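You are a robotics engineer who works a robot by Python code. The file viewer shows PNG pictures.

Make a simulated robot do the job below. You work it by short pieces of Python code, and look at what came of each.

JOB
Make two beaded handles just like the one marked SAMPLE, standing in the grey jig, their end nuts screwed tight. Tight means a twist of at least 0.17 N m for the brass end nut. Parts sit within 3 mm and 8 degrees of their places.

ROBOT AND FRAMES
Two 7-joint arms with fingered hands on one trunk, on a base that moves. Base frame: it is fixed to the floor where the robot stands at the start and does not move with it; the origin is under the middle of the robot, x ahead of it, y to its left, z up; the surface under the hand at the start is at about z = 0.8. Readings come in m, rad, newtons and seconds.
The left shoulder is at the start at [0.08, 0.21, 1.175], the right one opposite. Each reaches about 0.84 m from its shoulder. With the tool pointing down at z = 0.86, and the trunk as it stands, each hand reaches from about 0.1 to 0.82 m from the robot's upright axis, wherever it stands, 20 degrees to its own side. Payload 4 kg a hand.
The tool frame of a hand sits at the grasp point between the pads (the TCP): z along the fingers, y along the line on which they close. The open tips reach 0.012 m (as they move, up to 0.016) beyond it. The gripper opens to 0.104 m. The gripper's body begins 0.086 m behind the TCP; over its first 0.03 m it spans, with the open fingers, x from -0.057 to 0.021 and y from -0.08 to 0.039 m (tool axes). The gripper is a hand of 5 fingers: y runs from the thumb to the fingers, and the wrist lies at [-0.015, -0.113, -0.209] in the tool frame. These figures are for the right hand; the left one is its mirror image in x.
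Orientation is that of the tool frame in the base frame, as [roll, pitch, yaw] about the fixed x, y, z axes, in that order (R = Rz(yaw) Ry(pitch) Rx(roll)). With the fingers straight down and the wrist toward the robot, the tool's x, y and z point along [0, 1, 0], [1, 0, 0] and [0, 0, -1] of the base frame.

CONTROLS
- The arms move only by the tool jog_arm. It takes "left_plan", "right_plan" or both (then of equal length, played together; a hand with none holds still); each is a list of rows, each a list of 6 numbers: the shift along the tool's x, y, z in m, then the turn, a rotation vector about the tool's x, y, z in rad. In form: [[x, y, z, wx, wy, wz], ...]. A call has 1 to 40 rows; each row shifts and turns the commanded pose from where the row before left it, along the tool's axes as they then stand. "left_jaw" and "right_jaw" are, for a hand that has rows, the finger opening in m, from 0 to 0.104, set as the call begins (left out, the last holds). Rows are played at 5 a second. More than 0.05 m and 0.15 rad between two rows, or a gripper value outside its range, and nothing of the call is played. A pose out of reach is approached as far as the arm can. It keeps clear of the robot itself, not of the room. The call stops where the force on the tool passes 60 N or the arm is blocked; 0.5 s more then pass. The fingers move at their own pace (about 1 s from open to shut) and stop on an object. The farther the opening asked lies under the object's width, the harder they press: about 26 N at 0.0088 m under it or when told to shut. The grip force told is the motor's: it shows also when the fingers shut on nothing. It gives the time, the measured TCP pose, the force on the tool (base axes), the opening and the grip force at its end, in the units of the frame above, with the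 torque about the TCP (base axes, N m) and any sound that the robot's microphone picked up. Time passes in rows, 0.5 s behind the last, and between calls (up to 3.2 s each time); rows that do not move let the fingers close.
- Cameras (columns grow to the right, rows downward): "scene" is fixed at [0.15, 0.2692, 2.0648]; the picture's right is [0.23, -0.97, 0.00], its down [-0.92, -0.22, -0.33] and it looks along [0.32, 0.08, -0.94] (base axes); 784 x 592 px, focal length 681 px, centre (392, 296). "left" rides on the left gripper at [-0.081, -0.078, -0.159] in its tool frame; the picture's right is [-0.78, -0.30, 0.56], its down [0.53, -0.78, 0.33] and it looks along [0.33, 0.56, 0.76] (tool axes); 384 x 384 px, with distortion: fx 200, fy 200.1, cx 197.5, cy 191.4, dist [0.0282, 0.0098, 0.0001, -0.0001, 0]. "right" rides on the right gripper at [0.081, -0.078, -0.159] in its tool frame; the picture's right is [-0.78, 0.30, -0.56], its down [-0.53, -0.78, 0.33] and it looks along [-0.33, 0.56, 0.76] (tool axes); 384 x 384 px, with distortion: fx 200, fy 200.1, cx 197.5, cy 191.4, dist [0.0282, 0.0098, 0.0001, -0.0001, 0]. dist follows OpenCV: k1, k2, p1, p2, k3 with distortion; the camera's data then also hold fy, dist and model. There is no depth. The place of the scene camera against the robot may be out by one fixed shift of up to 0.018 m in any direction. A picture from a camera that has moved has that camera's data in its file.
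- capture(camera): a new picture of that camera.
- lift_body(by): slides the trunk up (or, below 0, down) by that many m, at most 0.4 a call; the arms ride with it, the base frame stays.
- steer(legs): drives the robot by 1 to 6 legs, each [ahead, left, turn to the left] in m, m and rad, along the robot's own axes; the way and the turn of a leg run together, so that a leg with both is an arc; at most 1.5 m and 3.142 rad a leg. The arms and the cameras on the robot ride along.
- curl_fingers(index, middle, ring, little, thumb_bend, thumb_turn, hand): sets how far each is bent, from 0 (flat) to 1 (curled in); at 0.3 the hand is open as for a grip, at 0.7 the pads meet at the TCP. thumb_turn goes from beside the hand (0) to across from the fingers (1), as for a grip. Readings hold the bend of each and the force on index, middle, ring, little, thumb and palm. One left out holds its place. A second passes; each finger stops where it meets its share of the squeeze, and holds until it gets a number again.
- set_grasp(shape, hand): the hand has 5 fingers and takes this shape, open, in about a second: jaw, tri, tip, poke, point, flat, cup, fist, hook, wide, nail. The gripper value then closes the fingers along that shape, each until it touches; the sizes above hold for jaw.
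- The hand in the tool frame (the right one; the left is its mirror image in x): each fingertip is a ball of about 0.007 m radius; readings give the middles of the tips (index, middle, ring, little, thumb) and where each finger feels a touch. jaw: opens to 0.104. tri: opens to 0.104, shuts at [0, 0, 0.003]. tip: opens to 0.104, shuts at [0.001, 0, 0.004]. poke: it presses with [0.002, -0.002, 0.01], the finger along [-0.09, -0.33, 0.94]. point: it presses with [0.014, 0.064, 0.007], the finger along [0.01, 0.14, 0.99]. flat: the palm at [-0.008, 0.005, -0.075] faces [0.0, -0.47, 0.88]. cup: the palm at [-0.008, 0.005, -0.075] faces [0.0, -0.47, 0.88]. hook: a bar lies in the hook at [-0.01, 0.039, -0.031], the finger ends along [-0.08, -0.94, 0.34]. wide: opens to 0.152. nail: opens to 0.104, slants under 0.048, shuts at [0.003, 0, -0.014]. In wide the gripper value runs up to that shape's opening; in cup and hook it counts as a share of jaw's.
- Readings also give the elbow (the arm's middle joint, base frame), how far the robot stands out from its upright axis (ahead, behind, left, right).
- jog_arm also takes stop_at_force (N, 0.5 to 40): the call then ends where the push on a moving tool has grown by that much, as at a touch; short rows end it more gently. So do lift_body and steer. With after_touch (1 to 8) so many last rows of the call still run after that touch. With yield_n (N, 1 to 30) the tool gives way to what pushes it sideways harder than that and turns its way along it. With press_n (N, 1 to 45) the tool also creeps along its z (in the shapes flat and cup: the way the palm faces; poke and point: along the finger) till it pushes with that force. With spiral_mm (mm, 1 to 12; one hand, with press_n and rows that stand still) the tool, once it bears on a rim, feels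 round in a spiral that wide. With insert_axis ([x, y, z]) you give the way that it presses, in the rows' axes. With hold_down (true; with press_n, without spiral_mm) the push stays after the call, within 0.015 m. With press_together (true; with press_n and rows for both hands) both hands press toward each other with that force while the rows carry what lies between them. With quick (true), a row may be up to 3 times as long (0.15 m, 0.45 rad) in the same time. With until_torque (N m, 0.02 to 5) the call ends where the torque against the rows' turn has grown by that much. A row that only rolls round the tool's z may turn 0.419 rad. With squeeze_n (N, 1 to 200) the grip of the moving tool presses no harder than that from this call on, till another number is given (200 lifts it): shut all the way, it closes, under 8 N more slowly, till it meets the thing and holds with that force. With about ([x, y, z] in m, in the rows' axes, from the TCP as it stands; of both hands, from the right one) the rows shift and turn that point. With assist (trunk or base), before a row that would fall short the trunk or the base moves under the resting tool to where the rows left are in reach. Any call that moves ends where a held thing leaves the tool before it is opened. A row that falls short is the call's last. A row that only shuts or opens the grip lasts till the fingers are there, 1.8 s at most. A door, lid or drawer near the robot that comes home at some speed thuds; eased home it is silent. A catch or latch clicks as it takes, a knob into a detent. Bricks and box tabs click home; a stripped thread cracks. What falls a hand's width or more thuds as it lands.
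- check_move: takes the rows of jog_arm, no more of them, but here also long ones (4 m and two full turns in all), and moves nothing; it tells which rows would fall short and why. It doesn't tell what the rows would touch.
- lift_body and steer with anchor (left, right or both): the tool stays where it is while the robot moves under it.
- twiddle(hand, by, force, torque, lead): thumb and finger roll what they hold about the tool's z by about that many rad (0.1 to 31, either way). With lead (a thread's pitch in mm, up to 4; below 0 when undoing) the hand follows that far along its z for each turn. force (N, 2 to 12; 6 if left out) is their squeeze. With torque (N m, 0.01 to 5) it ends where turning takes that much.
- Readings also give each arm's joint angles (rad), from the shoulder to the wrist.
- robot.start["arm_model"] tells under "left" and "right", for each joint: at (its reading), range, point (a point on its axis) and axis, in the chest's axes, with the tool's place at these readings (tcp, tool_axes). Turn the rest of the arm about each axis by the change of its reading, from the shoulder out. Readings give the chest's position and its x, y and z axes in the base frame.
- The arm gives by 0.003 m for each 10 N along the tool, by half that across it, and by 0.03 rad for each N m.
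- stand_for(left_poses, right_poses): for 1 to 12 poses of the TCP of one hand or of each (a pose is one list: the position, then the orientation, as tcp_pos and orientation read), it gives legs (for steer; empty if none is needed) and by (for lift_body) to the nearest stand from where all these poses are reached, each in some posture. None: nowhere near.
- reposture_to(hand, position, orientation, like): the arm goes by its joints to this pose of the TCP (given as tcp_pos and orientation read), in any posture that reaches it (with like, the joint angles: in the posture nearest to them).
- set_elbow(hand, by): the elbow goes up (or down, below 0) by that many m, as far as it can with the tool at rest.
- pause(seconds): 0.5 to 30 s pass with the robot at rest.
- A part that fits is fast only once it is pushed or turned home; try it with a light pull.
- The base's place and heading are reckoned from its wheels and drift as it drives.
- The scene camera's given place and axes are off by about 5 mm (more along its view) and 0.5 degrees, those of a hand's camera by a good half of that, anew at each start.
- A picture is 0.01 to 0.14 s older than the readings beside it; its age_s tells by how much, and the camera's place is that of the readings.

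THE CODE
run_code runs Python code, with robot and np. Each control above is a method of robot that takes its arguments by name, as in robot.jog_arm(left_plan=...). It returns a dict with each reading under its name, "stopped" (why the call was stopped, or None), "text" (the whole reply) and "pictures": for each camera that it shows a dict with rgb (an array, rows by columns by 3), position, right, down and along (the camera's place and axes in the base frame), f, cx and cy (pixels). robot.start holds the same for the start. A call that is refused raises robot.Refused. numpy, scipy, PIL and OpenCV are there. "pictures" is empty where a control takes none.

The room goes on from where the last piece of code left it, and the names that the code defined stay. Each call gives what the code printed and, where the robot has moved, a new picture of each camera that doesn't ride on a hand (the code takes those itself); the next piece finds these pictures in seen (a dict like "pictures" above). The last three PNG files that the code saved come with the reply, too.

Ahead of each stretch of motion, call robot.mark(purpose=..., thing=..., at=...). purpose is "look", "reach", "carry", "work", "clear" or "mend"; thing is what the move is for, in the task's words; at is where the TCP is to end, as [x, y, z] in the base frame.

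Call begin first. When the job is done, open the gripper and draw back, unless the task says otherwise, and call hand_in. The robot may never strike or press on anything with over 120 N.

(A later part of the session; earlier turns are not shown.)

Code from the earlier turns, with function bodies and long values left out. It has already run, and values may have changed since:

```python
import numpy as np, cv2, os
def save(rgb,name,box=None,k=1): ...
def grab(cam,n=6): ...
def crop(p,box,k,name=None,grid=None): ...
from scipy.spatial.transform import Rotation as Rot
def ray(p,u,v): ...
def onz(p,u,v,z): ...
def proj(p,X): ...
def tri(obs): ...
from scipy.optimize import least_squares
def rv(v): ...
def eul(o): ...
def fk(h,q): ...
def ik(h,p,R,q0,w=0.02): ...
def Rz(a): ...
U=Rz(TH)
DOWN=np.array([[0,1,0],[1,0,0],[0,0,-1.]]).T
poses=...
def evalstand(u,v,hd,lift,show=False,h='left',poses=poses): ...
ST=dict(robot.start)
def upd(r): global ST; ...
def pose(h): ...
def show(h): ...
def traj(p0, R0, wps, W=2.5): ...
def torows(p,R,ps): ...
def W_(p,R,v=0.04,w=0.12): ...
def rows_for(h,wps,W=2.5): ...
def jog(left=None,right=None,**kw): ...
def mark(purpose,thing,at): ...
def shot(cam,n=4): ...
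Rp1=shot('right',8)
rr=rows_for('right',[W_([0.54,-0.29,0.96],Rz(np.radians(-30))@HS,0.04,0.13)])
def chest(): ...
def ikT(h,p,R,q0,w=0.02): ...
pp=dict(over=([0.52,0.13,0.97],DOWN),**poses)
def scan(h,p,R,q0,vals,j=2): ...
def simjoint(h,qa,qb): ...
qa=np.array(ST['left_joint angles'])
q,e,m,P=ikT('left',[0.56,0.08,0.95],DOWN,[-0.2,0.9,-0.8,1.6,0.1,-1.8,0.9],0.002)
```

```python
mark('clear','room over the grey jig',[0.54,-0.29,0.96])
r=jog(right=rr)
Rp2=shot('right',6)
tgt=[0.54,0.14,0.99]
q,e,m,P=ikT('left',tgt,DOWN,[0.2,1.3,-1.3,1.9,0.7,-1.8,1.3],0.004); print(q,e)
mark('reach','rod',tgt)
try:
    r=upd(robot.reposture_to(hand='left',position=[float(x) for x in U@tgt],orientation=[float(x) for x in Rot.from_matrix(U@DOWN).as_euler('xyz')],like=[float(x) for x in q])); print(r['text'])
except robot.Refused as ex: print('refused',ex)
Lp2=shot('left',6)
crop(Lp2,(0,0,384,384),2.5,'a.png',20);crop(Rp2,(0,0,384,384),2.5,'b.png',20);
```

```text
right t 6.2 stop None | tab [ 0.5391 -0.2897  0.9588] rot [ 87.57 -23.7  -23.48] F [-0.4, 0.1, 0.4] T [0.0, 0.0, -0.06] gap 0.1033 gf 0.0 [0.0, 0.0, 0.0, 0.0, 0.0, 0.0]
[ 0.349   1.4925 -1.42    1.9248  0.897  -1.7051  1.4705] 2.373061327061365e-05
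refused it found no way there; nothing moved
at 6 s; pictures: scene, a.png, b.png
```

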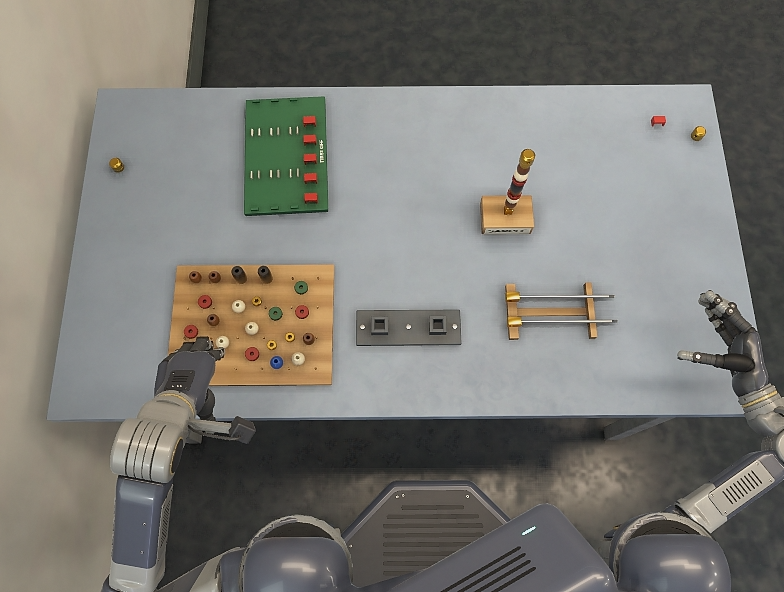

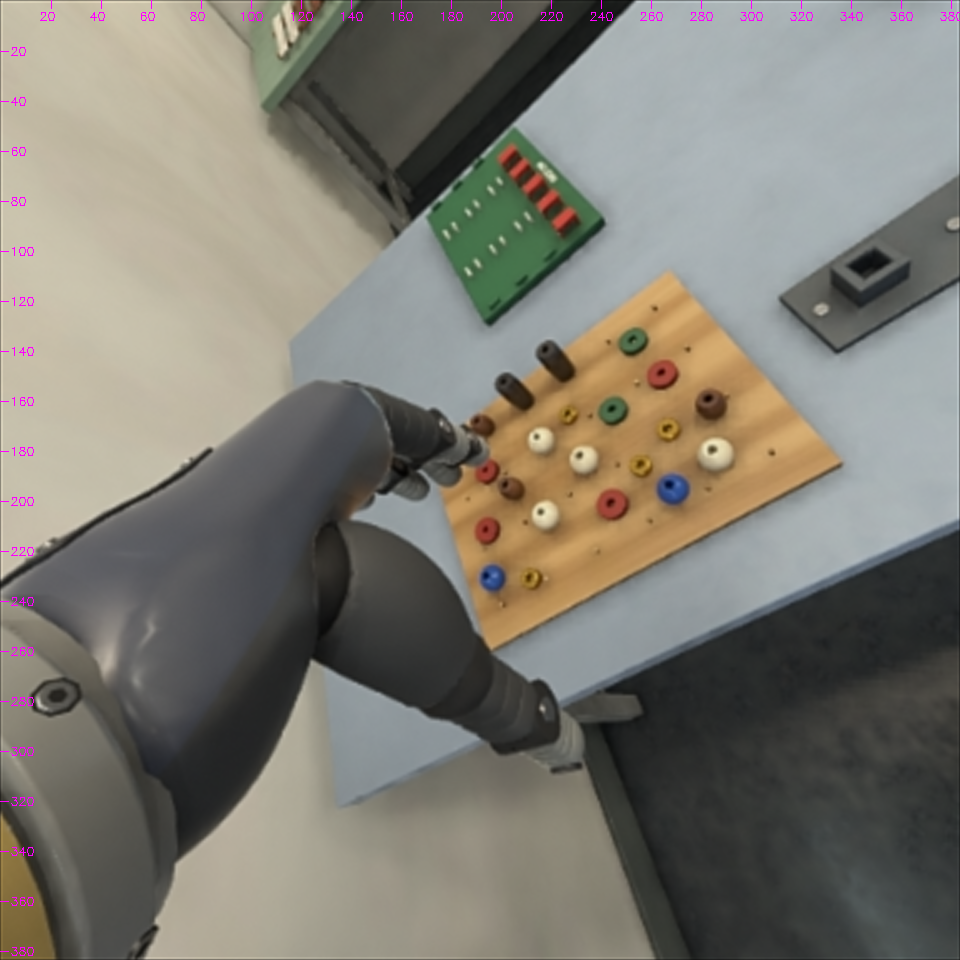

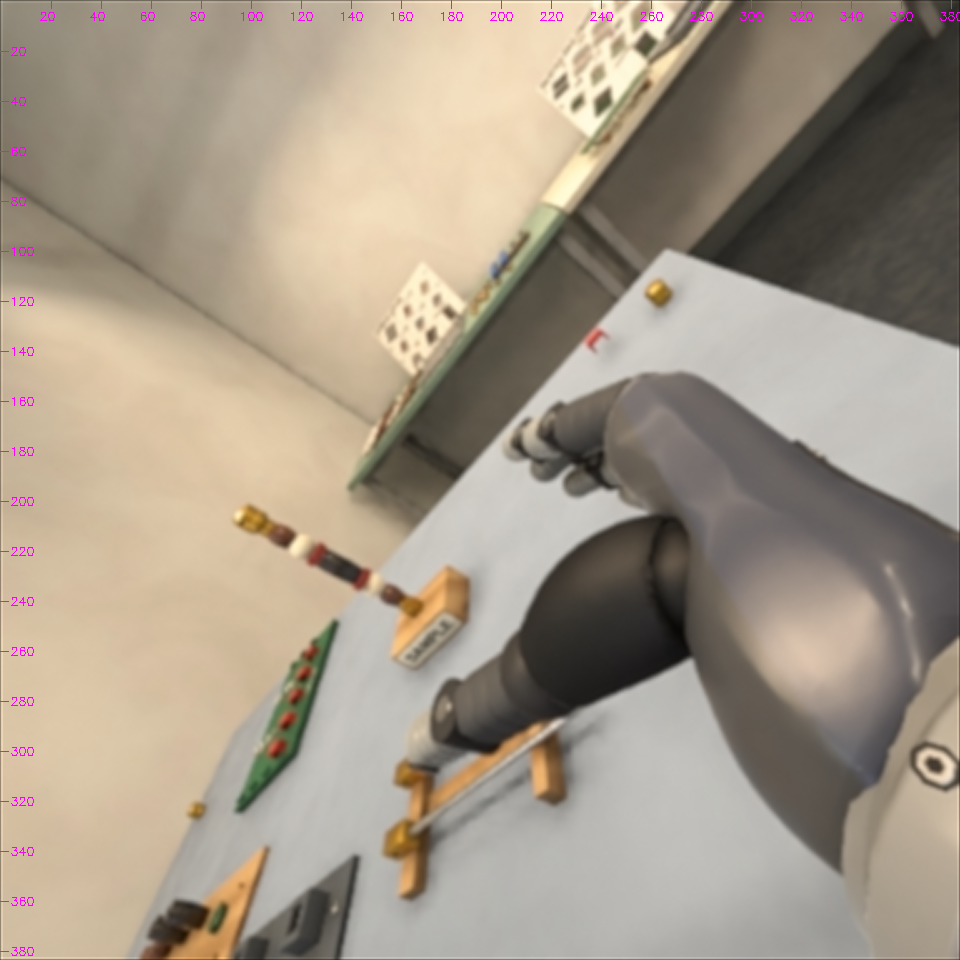

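```python
def chk(h,wps):
    rows=rows_for(h,wps); 
    if len(rows)>40: return 'too many %d'%len(rows)
    return str(len(rows))+' '+robot.check_move(**{h+'_plan':rows})['text'].split('\n')[0]
for via in ([0.44,0.36,0.93],[0.42,0.34,0.9],[0.40,0.3,0.95],[0.47,0.36,0.9],[0.38,0.25,0.92],[0.42,0.2,0.92]):
    print(via,chk('left',[W_(via,DOWN,0.03),W_([0.6,-0.07,0.9],DOWN,0.03)]))
c,C=chest(); qa=np.array(ST['left_joint angles'])
res=[]
for tgt in ([0.5,0.3,0.92],[0.5,0.2,0.92],[0.55,0.2,0.92],[0.56,0.3,0.93],[0.6,0.15,0.95],[0.62,0.0,0.92],[0.6,0.3,0.98],[0.47,0.25,0.9]):
    pc=C.T@(U@np.array(tgt)-c); Rc=C.T@U@DOWN; q=np.array([0,0.8,-0.6,1.8,0.1,-1.8,0.8])
    for v in (-0.8,-0.4,0,0.4,0.8,1.2):
        def f(q):
            a,B,_=fk('left',q); return np.r_[(a-pc)*10,Rot.from_matrix(B@Rc.T).as_rotvec()*3,q[2]-v]
        q=least_squares(f,q).x
        X=np.array([U.T@(C@fk('left',qa+(q-qa)*t)[0]+c) for t in np.linspace(0,1,21)])
        d=X[-1]-X[0]; tt=np.clip((X-X[0])@d/(d@d),0,1); dev=np.linalg.norm(X-X[0]-tt[:,None]*d,axis=1).max()
        print(tgt,np.round(q,2),'minz',np.round(X[X[:,2].argmin()],3),'dev',round(dev,2))
```

```text
[0.44, 0.36, 0.93] 24 left hand would fall short: row 9, 10, 11, 12, 13, 14, 15, 16, 17, 18, 19, 20, 21, 22, 23, 24 (row 9: joint 1 at its end (1 is at the shoulder); short by 0.007 m and 0.0 rad; another posture of the arm reaches the last pose; with assist the robot looks for a place from which the rows are in reach)
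[0.42, 0.34, 0.9] 25 every row is in reach
[0.4, 0.3, 0.95] 24 left hand would fall short: row 6, 7, 8, 9, 10, 11, 12, 13, 14, 15, 18, 19, 20, 21, 22, 23, 24 (row 6: the arm would meet the robot's body; short by 0.025 m and 0.0 rad; another posture of the arm reaches the last pose; with assist the robot looks for a place from which the rows are in reach)
[0.47, 0.36, 0.9] 25 left hand would fall short: row 10, 11, 12, 13, 14, 15, 16, 17, 18, 19, 20, 21, 22, 23, 24, 25 (row 10: joint 1 at its end (1 is at the shoulder); short by 0.004 m and 0.0 rad; another posture of the arm reaches the last pose; with assist the robot looks for a place from which the rows are in reach)
[0.38, 0.25, 0.92] 25 left hand would fall short: row 6, 7, 8, 9, 10, 11, 12, 15, 16, 17, 18, 19, 20, 21, 22, 23, 24, 25 (row 6: the arm would meet the robot's body; short by 0.029 m and 0.0 rad; another posture of the arm reaches the last pose; with assist the robot looks for a place from which the rows are in reach)
[0.42, 0.2, 0.92] 24 left hand would fall short: row 6, 7, 8, 9, 10, 11, 12, 14, 15, 16, 17, 18, 19, 20, 21, 22, 23, 24 (row 6: the arm would meet the robot's body; short by 0.005 m and 0.0 rad; another posture of the arm reaches the last pose; with assist the robot looks for a place from which the rows are in reach)
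[0.5, 0.3, 0.92] [ 0.65  0.32 -0.8   2.26  0.11 -1.84  0.26] minz [0.315 0.322 0.815] dev 0.22
[0.5, 0.3, 0.92] [ 0.3   0.25 -0.4   2.26  0.02 -1.85  0.14] minz [0.327 0.341 0.81 ] dev 0.21
[0.5, 0.3, 0.92] [-0.07  0.23 -0.    2.26 -0.05 -1.85  0.05] minz [0.351 0.357 0.814] dev 0.19
[0.5, 0.3, 0.92] [-0.44  0.25  0.4   2.26 -0.11 -1.84 -0.04] minz [0.382 0.369 0.824] dev 0.17
[0.5, 0.3, 0.92] [-0.8   0.32  0.8   2.26 -0.2  -1.82 -0.17] minz [0.417 0.374 0.84 ] dev 0.14
[0.5, 0.3, 0.92] [-1.11  0.52  1.2   2.26 -0.36 -1.76 -0.4 ] minz [0.449 0.386 0.857] dev 0.12
[0.5, 0.2, 0.92] [ 0.21  0.41 -0.8   2.16 -0.08 -1.92  0.59] minz [0.318 0.301 0.803] dev 0.22
[0.5, 0.2, 0.92] [-0.14  0.33 -0.4   2.16 -0.21 -1.89  0.43] minz [0.342 0.296 0.795] dev 0.22
[0.5, 0.2, 0.92] [-0.49  0.31  0.    2.16 -0.3  -1.87  0.32] minz [0.372 0.31  0.798] dev 0.2
[0.5, 0.2, 0.92] [-0.85  0.33  0.4   2.16 -0.39 -1.83  0.21] minz [0.401 0.337 0.808] dev 0.18
[0.5, 0.2, 0.92] [-1.19  0.41  0.8   2.16 -0.51 -1.76  0.07] minz [0.442 0.331 0.825] dev 0.15
[0.5, 0.2, 0.92] [-1.48  0.65  1.2   2.16 -0.68 -1.61 -0.16] minz [0.479 0.334 0.843] dev 0.13
[0.55, 0.2, 0.92] [ 0.25  0.55 -0.8   1.99  0.05 -1.83  0.62] minz [0.34  0.283 0.8  ] dev 0.23
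[0.55, 0.2, 0.92] [-0.07  0.45 -0.4   1.99 -0.12 -1.83  0.43] minz [0.363 0.28  0.786] dev 0.23
[0.55, 0.2, 0.92] [-0.41  0.42  0.    1.99 -0.25 -1.8   0.28] minz [0.391 0.3   0.784] dev 0.22
[0.55, 0.2, 0.92] [-0.75  0.45  0.4   1.99 -0.37 -1.76  0.14] minz [0.416 0.332 0.79 ] dev 0.2
[0.55, 0.2, 0.92] [-1.07  0.55  0.8   1.99 -0.52 -1.68 -0.03] minz [0.458 0.329 0.804] dev 0.18
[0.55, 0.2, 0.92] [-1.33  0.81  1.2   1.99 -0.72 -1.5  -0.27] minz [0.493 0.338 0.817] dev 0.16
[0.56, 0.3, 0.93] [ 0.61  0.55 -0.8   2.05  0.25 -1.79  0.38] minz [0.35  0.296 0.817] dev 0.23
[0.56, 0.3, 0.93] [ 0.29  0.44 -0.4   2.05  0.09 -1.82  0.19] minz [0.355 0.32  0.803] dev 0.23
[0.56, 0.3, 0.93] [-0.05  0.42 -0.    2.05 -0.04 -1.82  0.04] minz [0.375 0.341 0.8  ] dev 0.22
[0.56, 0.3, 0.93] [-0.4   0.44  0.4   2.05 -0.16 -1.81 -0.11] minz [0.406 0.358 0.805] dev 0.2
[0.56, 0.3, 0.93] [-0.72  0.55  0.8   2.05 -0.31 -1.76 -0.3 ] minz [0.431 0.383 0.815] dev 0.18
[0.56, 0.3, 0.93] [-0.99  0.82  1.2   2.05 -0.54 -1.63 -0.58] minz [0.474 0.381 0.827] dev 0.16
[0.6, 0.15, 0.95] [ 0.1   0.83 -0.8   1.74  0.18 -1.83  0.77] minz [0.357 0.276 0.804] dev 0.25
[0.6, 0.15, 0.95] [-0.18  0.69 -0.4   1.74 -0.08 -1.84  0.53] minz [0.375 0.265 0.779] dev 0.26
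[0.6, 0.15, 0.95] [-0.48  0.66 -0.    1.74 -0.29 -1.8   0.33] minz [0.4   0.285 0.767] dev 0.26
[0.6, 0.15, 0.95] [-0.79  0.69  0.4   1.74 -0.49 -1.73  0.15] minz [0.437 0.295 0.766] dev 0.24
[0.6, 0.15, 0.95] [-1.06  0.83  0.8   1.74 -0.7  -1.6  -0.04] minz [0.469 0.321 0.771] dev 0.23
[0.6, 0.15, 0.95] [-1.28  1.1   1.2   1.74 -0.96 -1.35 -0.26] minz [0.503 0.337 0.777] dev 0.22
[0.62, 0.0, 0.92] [-0.32  0.99 -0.8   1.25  0.13 -1.65  1.01] minz [0.37  0.186 0.763] dev 0.27
[0.62, 0.0, 0.92] [-0.52  0.88 -0.4   1.25 -0.17 -1.65  0.81] minz [0.384 0.21  0.73 ] dev 0.28
[0.62, 0.0, 0.92] [-0.75  0.84  0.    1.25 -0.43 -1.6   0.64] minz [0.412 0.227 0.708] dev 0.29
[0.62, 0.0, 0.92] [-0.99  0.88  0.4   1.25 -0.67 -1.5   0.48] minz [0.448 0.234 0.697] dev 0.29
[0.62, 0.0, 0.92] [-1.19  0.99  0.8   1.25 -0.93 -1.36  0.34] minz [0.476 0.272 0.692] dev 0.29
[0.62, 0.0, 0.92] [-1.34  1.2   1.2   1.25 -1.22 -1.15  0.22] minz [0.504 0.259 0.687] dev 0.3
[0.6, 0.3, 0.98] [ 0.58  0.85 -0.8   1.91  0.45 -1.83  0.5 ] minz [0.355 0.325 0.835] dev 0.25
[0.6, 0.3, 0.98] [ 0.28  0.7  -0.4   1.91  0.19 -1.91  0.25] minz [0.366 0.313 0.813] dev 0.26
[0.6, 0.3, 0.98] [-0.05  0.66 -0.    1.91 -0.03 -1.92  0.03] minz [0.381 0.335 0.801] dev 0.25
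[0.6, 0.3, 0.98] [-0.37  0.7   0.4   1.91 -0.25 -1.89 -0.19] minz [0.41  0.352 0.798] dev 0.24
[0.6, 0.3, 0.98] [-0.67  0.85  0.8   1.91 -0.5  -1.8  -0.44] minz [0.436 0.382 0.802] dev 0.22
[0.6, 0.3, 0.98] [-0.91  1.17  1.2   1.91 -0.81 -1.57 -0.73] minz [0.484 0.379 0.807] dev 0.21
[0.47, 0.25, 0.9] [ 0.42  0.13 -0.8   2.31 -0.15 -1.8   0.33] minz [0.302 0.319 0.796] dev 0.22
[0.47, 0.25, 0.9] [ 0.04  0.1  -0.4   2.31 -0.18 -1.79  0.27] minz [0.324 0.333 0.799] dev 0.2
[0.47, 0.25, 0.9] [-0.34  0.09  0.    2.31 -0.21 -1.78  0.24] minz [0.355 0.344 0.807] dev 0.18
[0.47, 0.25, 0.9] [-0.73  0.1   0.4   2.31 -0.23 -1.77  0.2 ] minz [0.39  0.348 0.823] dev 0.15
[0.47, 0.25, 0.9] [-1.11  0.13  0.8   2.31 -0.27 -1.76  0.15] minz [0.421 0.362 0.843] dev 0.12
[0.47, 0.25, 0.9] [-1.46  0.23  1.2   2.31 -0.34 -1.72  0.03] minz [0.456 0.348 0.864] dev 0.1
at 6 s; pictures: scene
```

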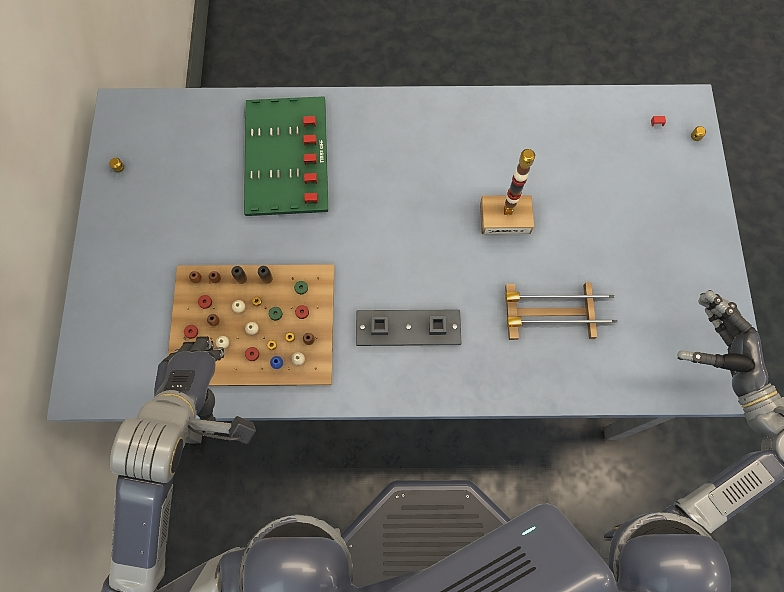

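```python
wp=[W_([0.415,0.335,0.895],DOWN,0.03),W_([0.50,0.12,0.90],DOWN,0.03)]
print(chk('left',wp))
mark('reach','rod',[0.50,0.12,0.90])
r=upd(robot.set_grasp(shape='tri',hand='left')); print(r['left_fingertips'],r['left_bend'])
r=jog(left=rows_for('left',wp),left_jaw=0.04); print(r['text'])
Lp3=shot('left',6)
crop(Lp3,(0,0,384,384),2.5,'a.png',20);
```

```text
18 left hand would fall short: row 8, 9, 10, 13, 14, 15, 16, 17, 18 (row 8: the arm would meet the robot's body; short by 0.027 m and 0.0 rad; another posture of the arm reaches the last pose; with assist the robot looks for a place from which the rows are in reach)
[[-0.0092, 0.058, 0.003], [0.0092, 0.0589, 0.0038], [0.0254, -0.007, -0.0533], [0.0356, -0.0089, -0.0565], [-0.0002, -0.0593, 0.0027]] [0.31, 0.3, 0.94, 0.93, 0.3, 0.97]
left t 9.8 stop None | tab [0.4164 0.3703 0.9263] rot [-0.11  0.26 -0.17] F [-0.4, 0.1, 0.1] T [-0.04, 0.04, 0.0] gap 0.0412 gf 0.2 [0.1, 0.1, 0.0, 0.0, 0.0, 0.0]
clock: 9.8
left_tcp_pos: [0.3182, 0.4575, 0.9263]
left_orientation: [-3.137, 0.002, 1.804]
left_force: [-0.4, 0.1, 0.1]
left_torque: [-0.04, 0.04, 0.0]
left_finger_gap: 0.0412
left_finger_force: 0.2
left_shape: tri
left_bend: [0.55, 0.55, 0.95, 0.96, 0.53, 1.0]
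left_finger forces: [0.1, 0.1, 0.0, 0.0, 0.0, 0.0]
left_fingertips: [[-0.0087, 0.0269, 0.0042], [0.0074, 0.0269, 0.0031], [0.0256, -0.0075, -0.0562], [0.0368, -0.0076, -0.0623], [-0.0002, -0.028, 0.0035]]
left_joint angles: [-1.347, -0.759, 1.506, 2.522, 0.654, -1.604, 0.463]
left_elbow: [-0.0192, 0.5397, 0.9592]
left hand out of reach, approached as far as the arm can: row 8 (row 8: the arm would meet the robot's body; short by 0.026 m and 0.0 rad)
right_tcp_pos: [0.5922, -0.1558, 0.9585]
right_orientation: [1.645, -1.568, 2.777]
right_force: [0.7, -0.7, 0.5]
right_torque: [-0.04, 0.0, -0.01]
right_finger_gap: 0.1033
right_finger_force: 0.1
right_shape: jaw
right_bend: [0.3, 0.3, 0.3, 0.3, 0.3, 0.97]
right_finger forces: [0.0, 0.0, 0.1, 0.0, 0.1, 0.0]
right_fingertips: [[0.0064, 0.0582, 0.0029], [-0.0112, 0.0587, 0.0033], [-0.028, 0.0593, -0.0008], [-0.0428, 0.0572, -0.0187], [0.0002, -0.0592, 0.0014]]
right_joint angles: [1.428, 0.328, -0.433, 1.405, 1.688, -1.403, 0.131]
right_elbow: [0.2106, -0.1202, 0.8853]
left joints allow a turn about the tool's z of: [2.094, 0.0]
trunk travel left (down, up): [-0.55, 0.29]
robot x, y, heading: [0.0604, 0.1441, 0.239]
stands out: [0.511, 0.27, 0.483, 0.586]
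chest position: [0.0625, 0.1411, 1.1743]
chest axes: [[0.9732, 0.23, -0.0012], [-0.23, 0.9732, 0.0002], [0.0012, 0.0001, 1.0]]
at 10 s; pictures: scene, a.png
```

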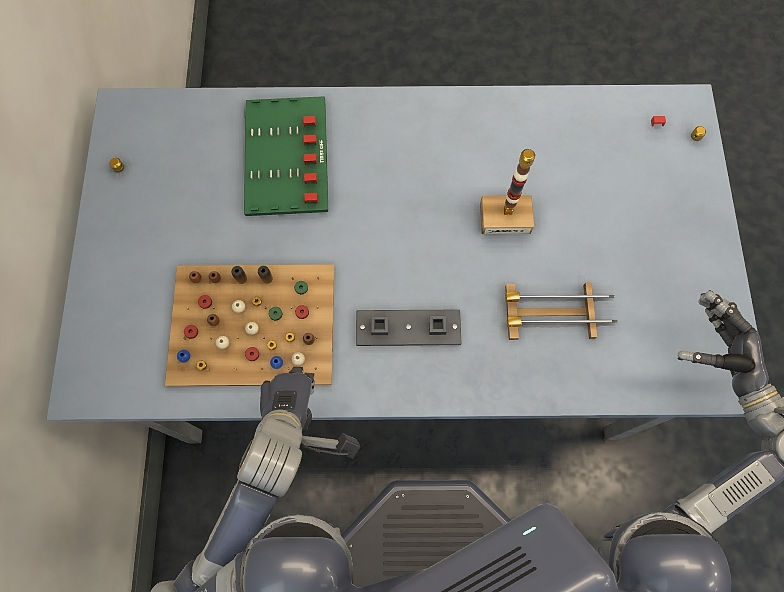

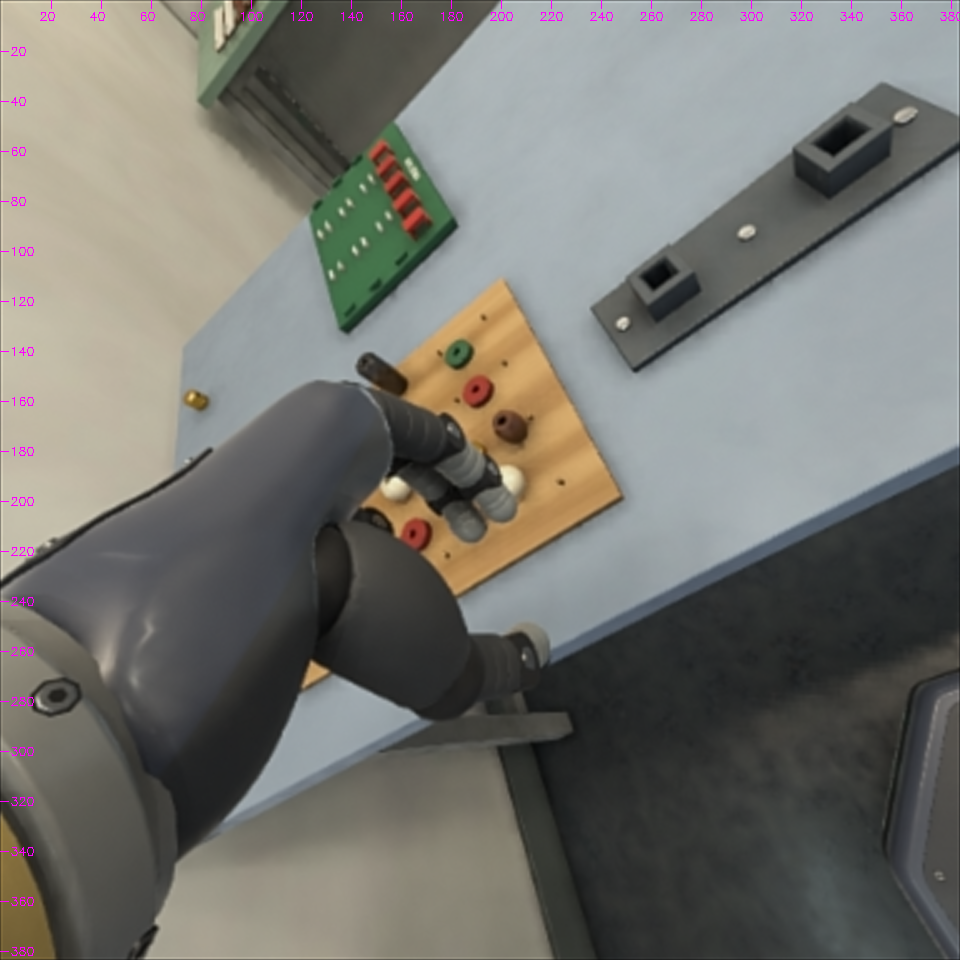

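```python
for via in ([0.44,0.33,0.88],[0.45,0.3,0.88],[0.46,0.3,0.89],[0.44,0.34,0.9],[0.46,0.33,0.87],[0.47,0.25,0.88],[0.48,0.3,0.87]):
    print(via,chk('left',[W_(via,DOWN,0.025),W_([0.52,0.12,0.9],DOWN,0.03),W_([0.6,-0.07,0.89],DOWN,0.03)])[:170])
c,C=chest(); qa=np.array(ST['left_joint angles'])
for tgt in ([0.5,0.2,0.92],[0.52,0.15,0.95],[0.56,0.25,0.95],[0.47,0.25,0.9]):
    pc=C.T@(U@np.array(tgt)-c); Rc=C.T@U@DOWN; q=np.array([0,0.8,-0.6,1.8,0.1,-1.8,0.8])
    for v in (-1.2,-0.8,-0.4,0,0.4,0.8):
        def f(q):
            a,B,_=fk('left',q); return np.r_[(a-pc)*10,Rot.from_matrix(B@Rc.T).as_rotvec()*3,q[2]-v]
        q=least_squares(f,q).x
        X=np.array([U.T@(C@fk('left',qa+(q-qa)*t)[0]+c) for t in np.linspace(0,1,21)])
        d=X[-1]-X[0]; tt=np.clip((X-X[0])@d/(d@d),0,1); dev=np.linalg.norm(X-X[0]-tt[:,None]*d,axis=1).max()
        print(tgt,np.round(q,2),'minz',np.round(X[X[:,2].argmin()],3),'dev',round(dev,2))
```

```text
[0.44, 0.33, 0.88] 20 every row is in reach
[0.45, 0.3, 0.88] 20 every row is in reach
[0.46, 0.3, 0.89] 20 every row is in reach
[0.44, 0.34, 0.9] 20 every row is in reach
[0.46, 0.33, 0.87] 21 every row is in reach
[0.47, 0.25, 0.88] 20 every row is in reach
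[0.48, 0.3, 0.87] 21 every row is in reach
[0.5, 0.2, 0.92] [ 0.5   0.65 -1.2   2.16  0.17 -1.9   0.88] minz [0.364 0.255 0.863] dev 0.13
[0.5, 0.2, 0.92] [ 0.21  0.42 -0.8   2.16 -0.07 -1.92  0.59] minz [0.366 0.257 0.848] dev 0.13
[0.5, 0.2, 0.92] [-0.13  0.33 -0.4   2.16 -0.21 -1.9   0.43] minz [0.382 0.259 0.842] dev 0.11
[0.5, 0.2, 0.92] [-0.49  0.31  0.    2.16 -0.3  -1.87  0.32] minz [0.403 0.272 0.845] dev 0.1
[0.5, 0.2, 0.92] [-0.85  0.33  0.4   2.16 -0.39 -1.83  0.21] minz [0.429 0.28  0.854] dev 0.07
[0.5, 0.2, 0.92] [-1.19  0.42  0.8   2.16 -0.51 -1.76  0.07] minz [0.455 0.293 0.871] dev 0.05
[0.52, 0.15, 0.95] [ 0.3   0.96 -1.2   2.01  0.41 -1.94  1.16] minz [0.371 0.25  0.871] dev 0.15
[0.52, 0.15, 0.95] [ 0.04  0.67 -0.8   2.01  0.04 -2.01  0.79] minz [0.369 0.244 0.851] dev 0.14
[0.52, 0.15, 0.95] [-0.28  0.55 -0.4   2.01 -0.2  -2.    0.55] minz [0.384 0.244 0.84 ] dev 0.13
[0.52, 0.15, 0.95] [-0.61  0.51  0.    2.01 -0.38 -1.95  0.37] minz [0.406 0.259 0.839] dev 0.11
[0.52, 0.15, 0.95] [-0.95  0.55  0.4   2.01 -0.54 -1.87  0.21] minz [0.436 0.267 0.847] dev 0.09
[0.52, 0.15, 0.95] [-1.26  0.67  0.8   2.01 -0.73 -1.74  0.03] minz [0.472 0.268 0.864] dev 0.07
[0.56, 0.25, 0.95] [ 0.69  0.95 -1.2   2.03  0.52 -1.75  0.88] minz [0.38  0.26  0.875] dev 0.18
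[0.56, 0.25, 0.95] [ 0.43  0.66 -0.8   2.03  0.22 -1.88  0.55] minz [0.38  0.256 0.858] dev 0.15
[0.56, 0.25, 0.95] [ 0.11  0.53 -0.4   2.03  0.02 -1.91  0.32] minz [0.394 0.26  0.847] dev 0.14
[0.56, 0.25, 0.95] [-0.23  0.5   0.    2.03 -0.15 -1.9   0.14] minz [0.412 0.28  0.845] dev 0.12
[0.56, 0.25, 0.95] [-0.57  0.53  0.4   2.03 -0.31 -1.86 -0.03] minz [0.438 0.296 0.85 ] dev 0.1
[0.56, 0.25, 0.95] [-0.89  0.66  0.8   2.03 -0.49 -1.77 -0.24] minz [0.464 0.317 0.865] dev 0.07
[0.47, 0.25, 0.9] [ 0.78  0.23 -1.2   2.31 -0.07 -1.81  0.45] minz [0.352 0.266 0.85 ] dev 0.12
[0.47, 0.25, 0.9] [ 0.43  0.13 -0.8   2.31 -0.15 -1.8   0.33] minz [0.359 0.282 0.844] dev 0.11
[0.47, 0.25, 0.9] [ 0.05  0.1  -0.4   2.31 -0.18 -1.79  0.27] minz [0.376 0.281 0.846] dev 0.1
[0.47, 0.25, 0.9] [-0.34  0.09 -0.    2.31 -0.21 -1.78  0.23] minz [0.395 0.291 0.852] dev 0.08
[0.47, 0.25, 0.9] [-0.72  0.1   0.4   2.31 -0.23 -1.77  0.2 ] minz [0.416 0.298 0.863] dev 0.06
[0.47, 0.25, 0.9] [-1.1   0.13  0.8   2.31 -0.27 -1.76  0.14] minz [0.44  0.3   0.878] dev 0.04
at 10 s; pictures: scene
```

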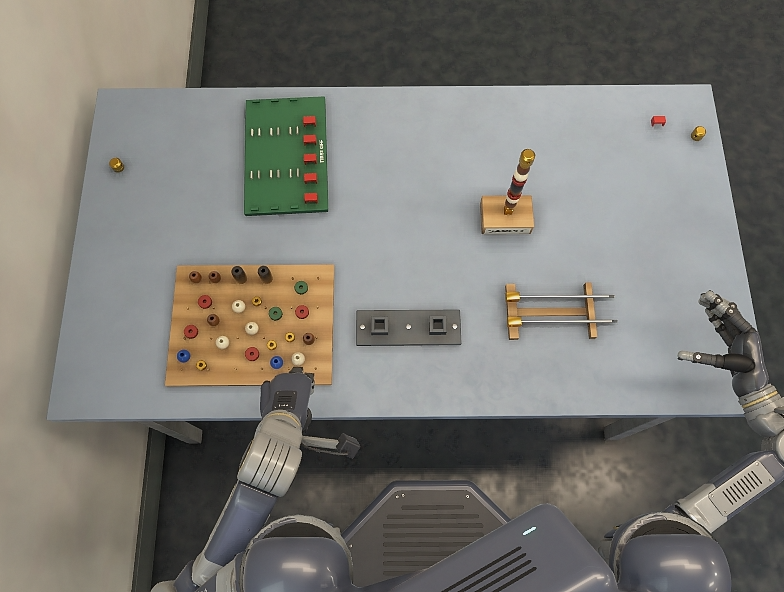

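```python
def go(h,wps,W=2.5,**kw):
    rows=rows_for(h,wps,W); assert len(rows)<=40,len(rows)
    t=robot.check_move(**{h+'_plan':rows})['text'].split('\n')[0]
    if not t.startswith('every row'): raise RuntimeError(t)
    r=jog(**{h:rows},**kw)
    extra=[l for l in r['text'].split('\n') if ':' not in l or not l.split(':')[0] in r]
    extra=[l for l in extra if 'joints allow' not in l]
    if extra: print('   ',extra)
    return r
mark('reach','rod',[0.53,0.11,0.89])
r=go('left',[W_([0.45,0.30,0.885],DOWN,0.025),W_([0.53,0.11,0.89],DOWN,0.03)])
print(ST['left_joint angles'],U.T@np.array(ST['left_elbow']))
Lp4=shot('left',6)
crop(Lp4,(0,0,384,384),2.5,'a.png',20);
```

```text
left t 13.6 stop None | tab [0.5311 0.1113 0.8907] rot [ 0.29 -0.32  0.34] F [0.1, -0.7, -0.4] T [-0.02, -0.02, 0.02] gap 0.0412 gf 0.1 [0.0, 0.0, 0.1, 0.0, 0.0, 0.0]
[-1.489, 0.649, 1.031, 1.854, -0.773, -1.477, 0.162] [0.1691 0.16   0.9286]
at 14 s; pictures: scene, a.png
```

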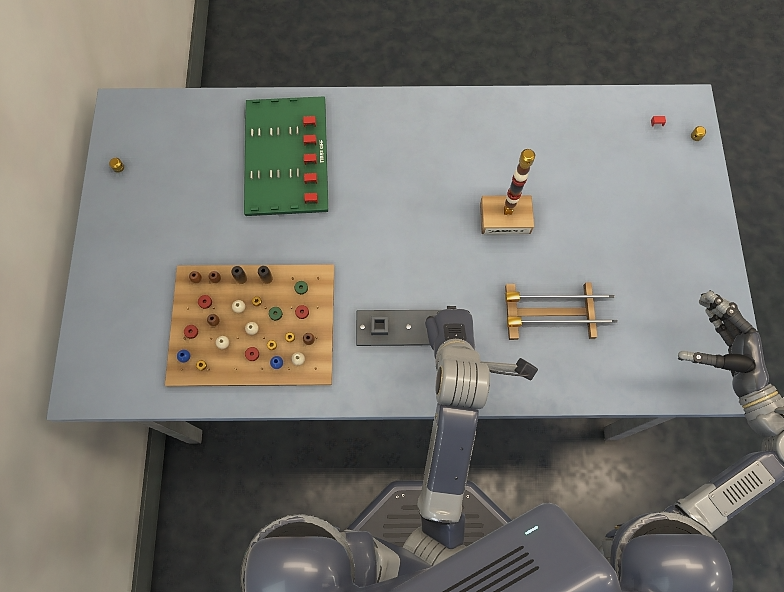

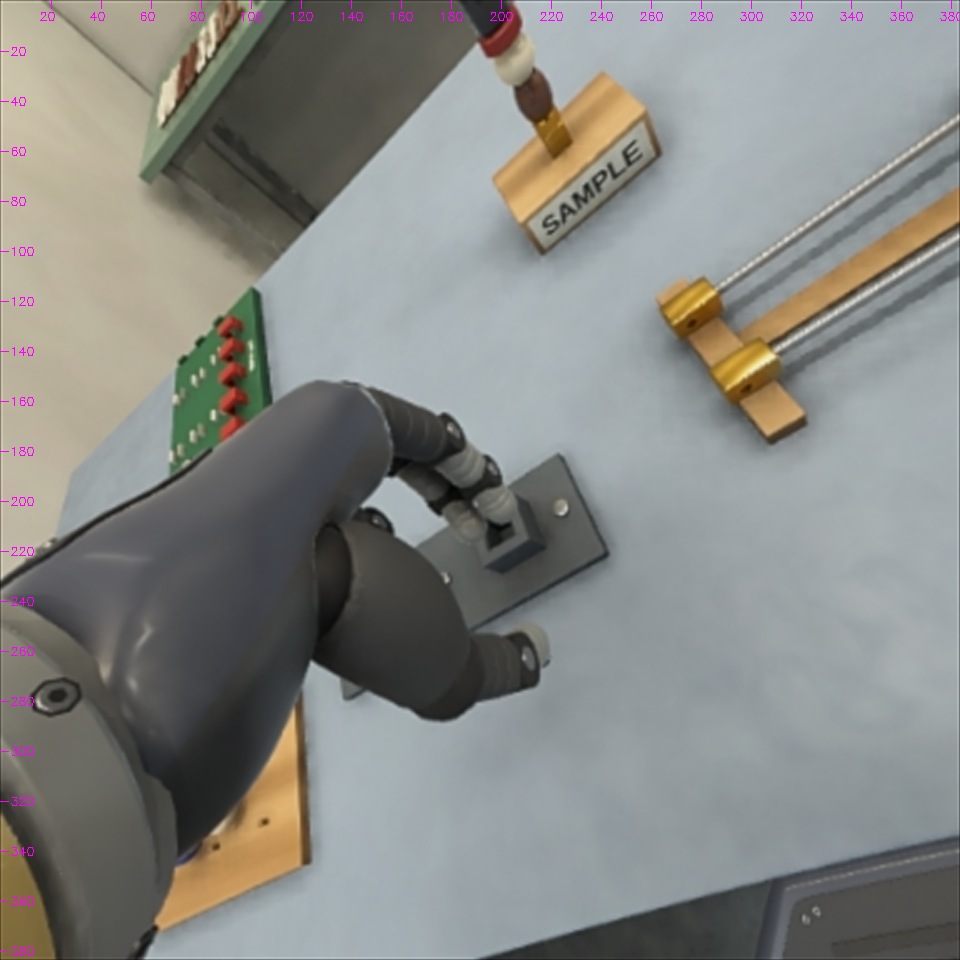

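```python
crop(Lp4,(180,0,280,110),10,'a.png',10)
crop(Lp4,(255,40,384,185),8,'b.png',10)
crop(Lp3,(225,25,384,155),8,'c.png',10);
```

```text
at 14 s; pictures: a.png, b.png, c.png
```

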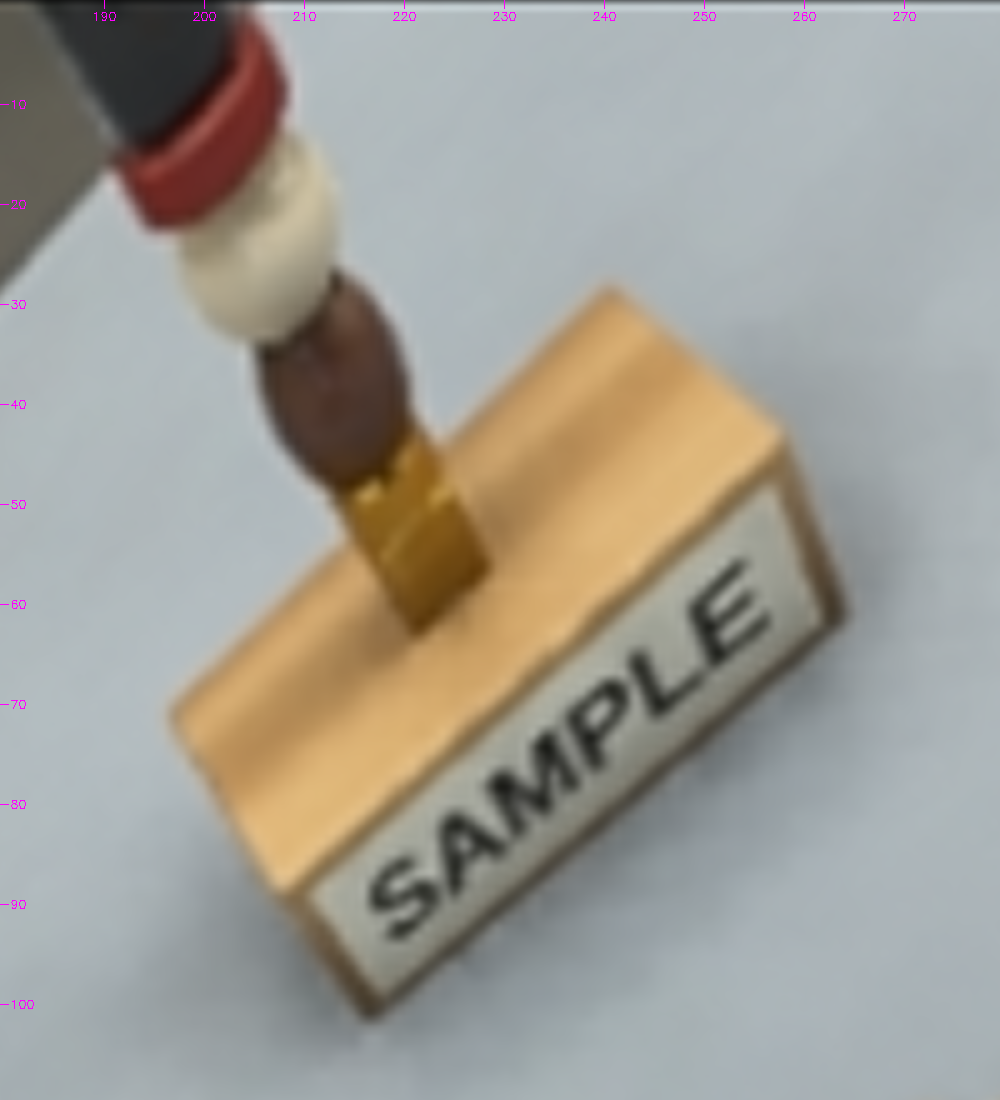

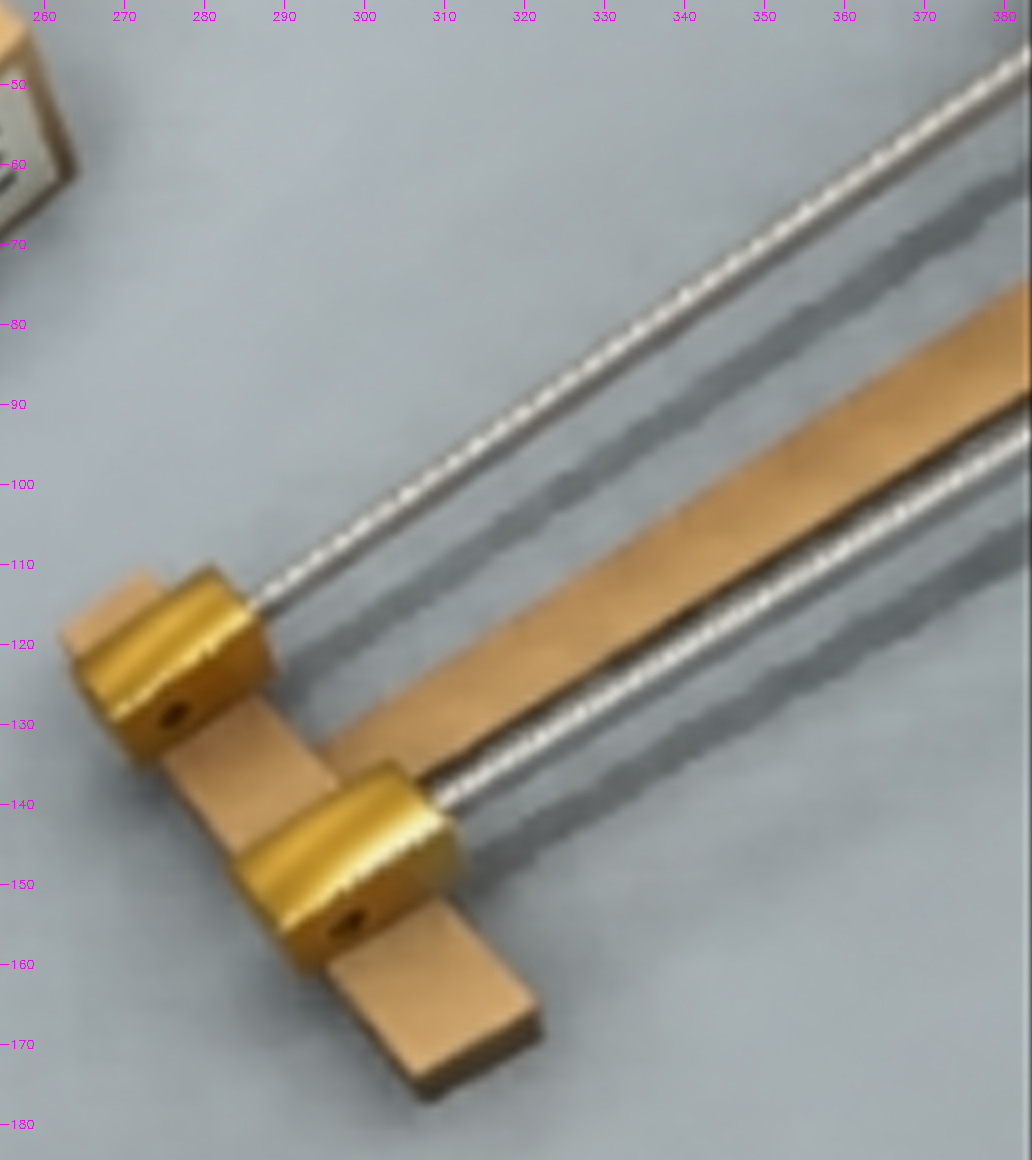

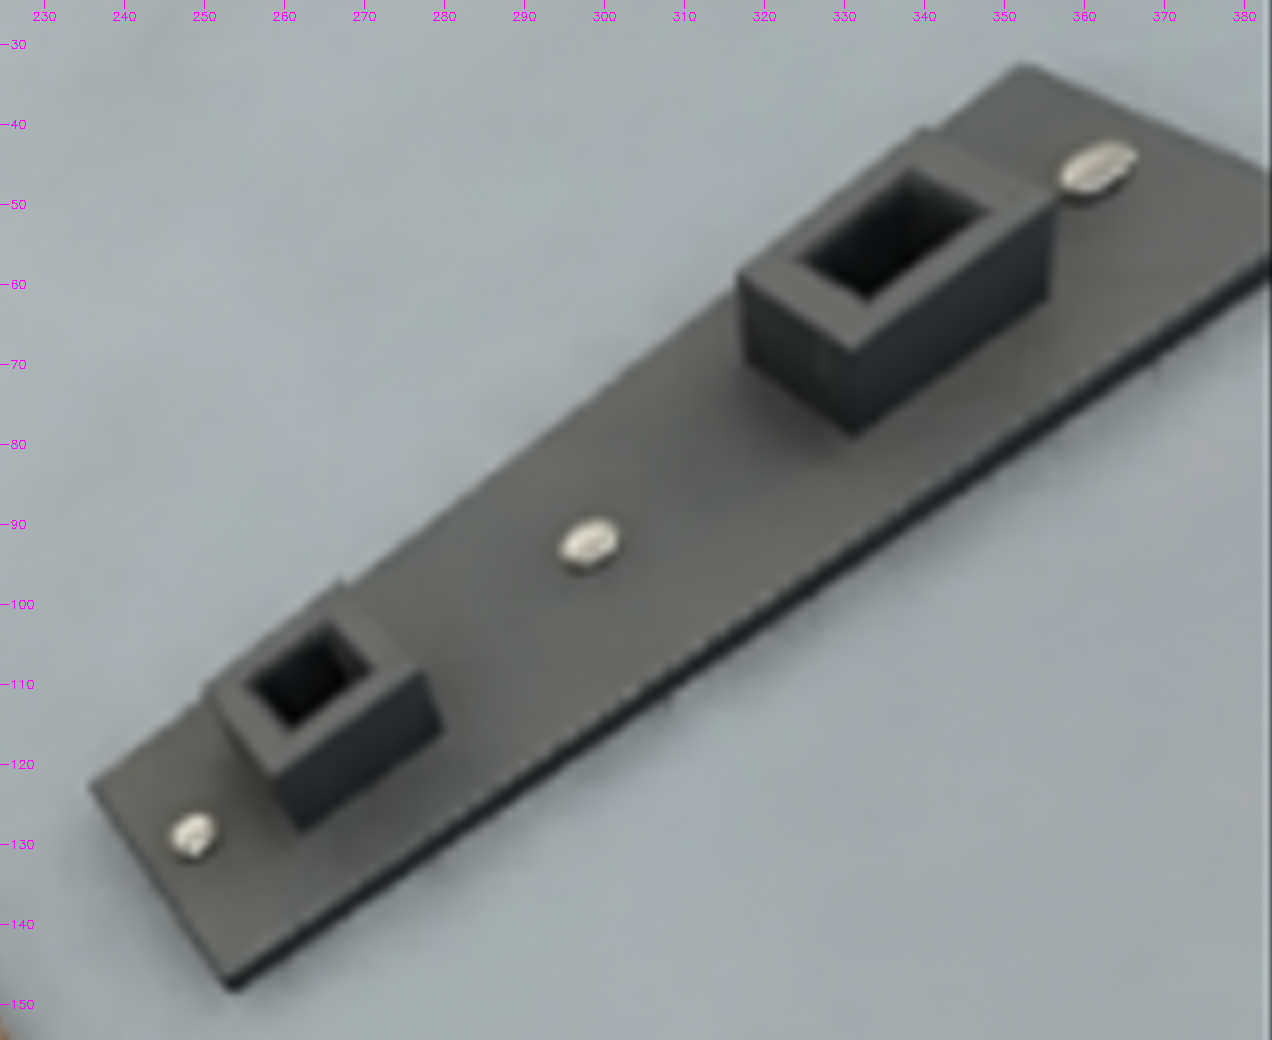

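```python
crop(Lp2,(170,100,384,265),6,'a.png',10)
crop(Rp1,(0,120,160,290),7,'b.png',10)
crop(Lp3,(130,105,255,240),8,'c.png',10);
```

```text
at 14 s; pictures: a.png, b.png, c.png
```

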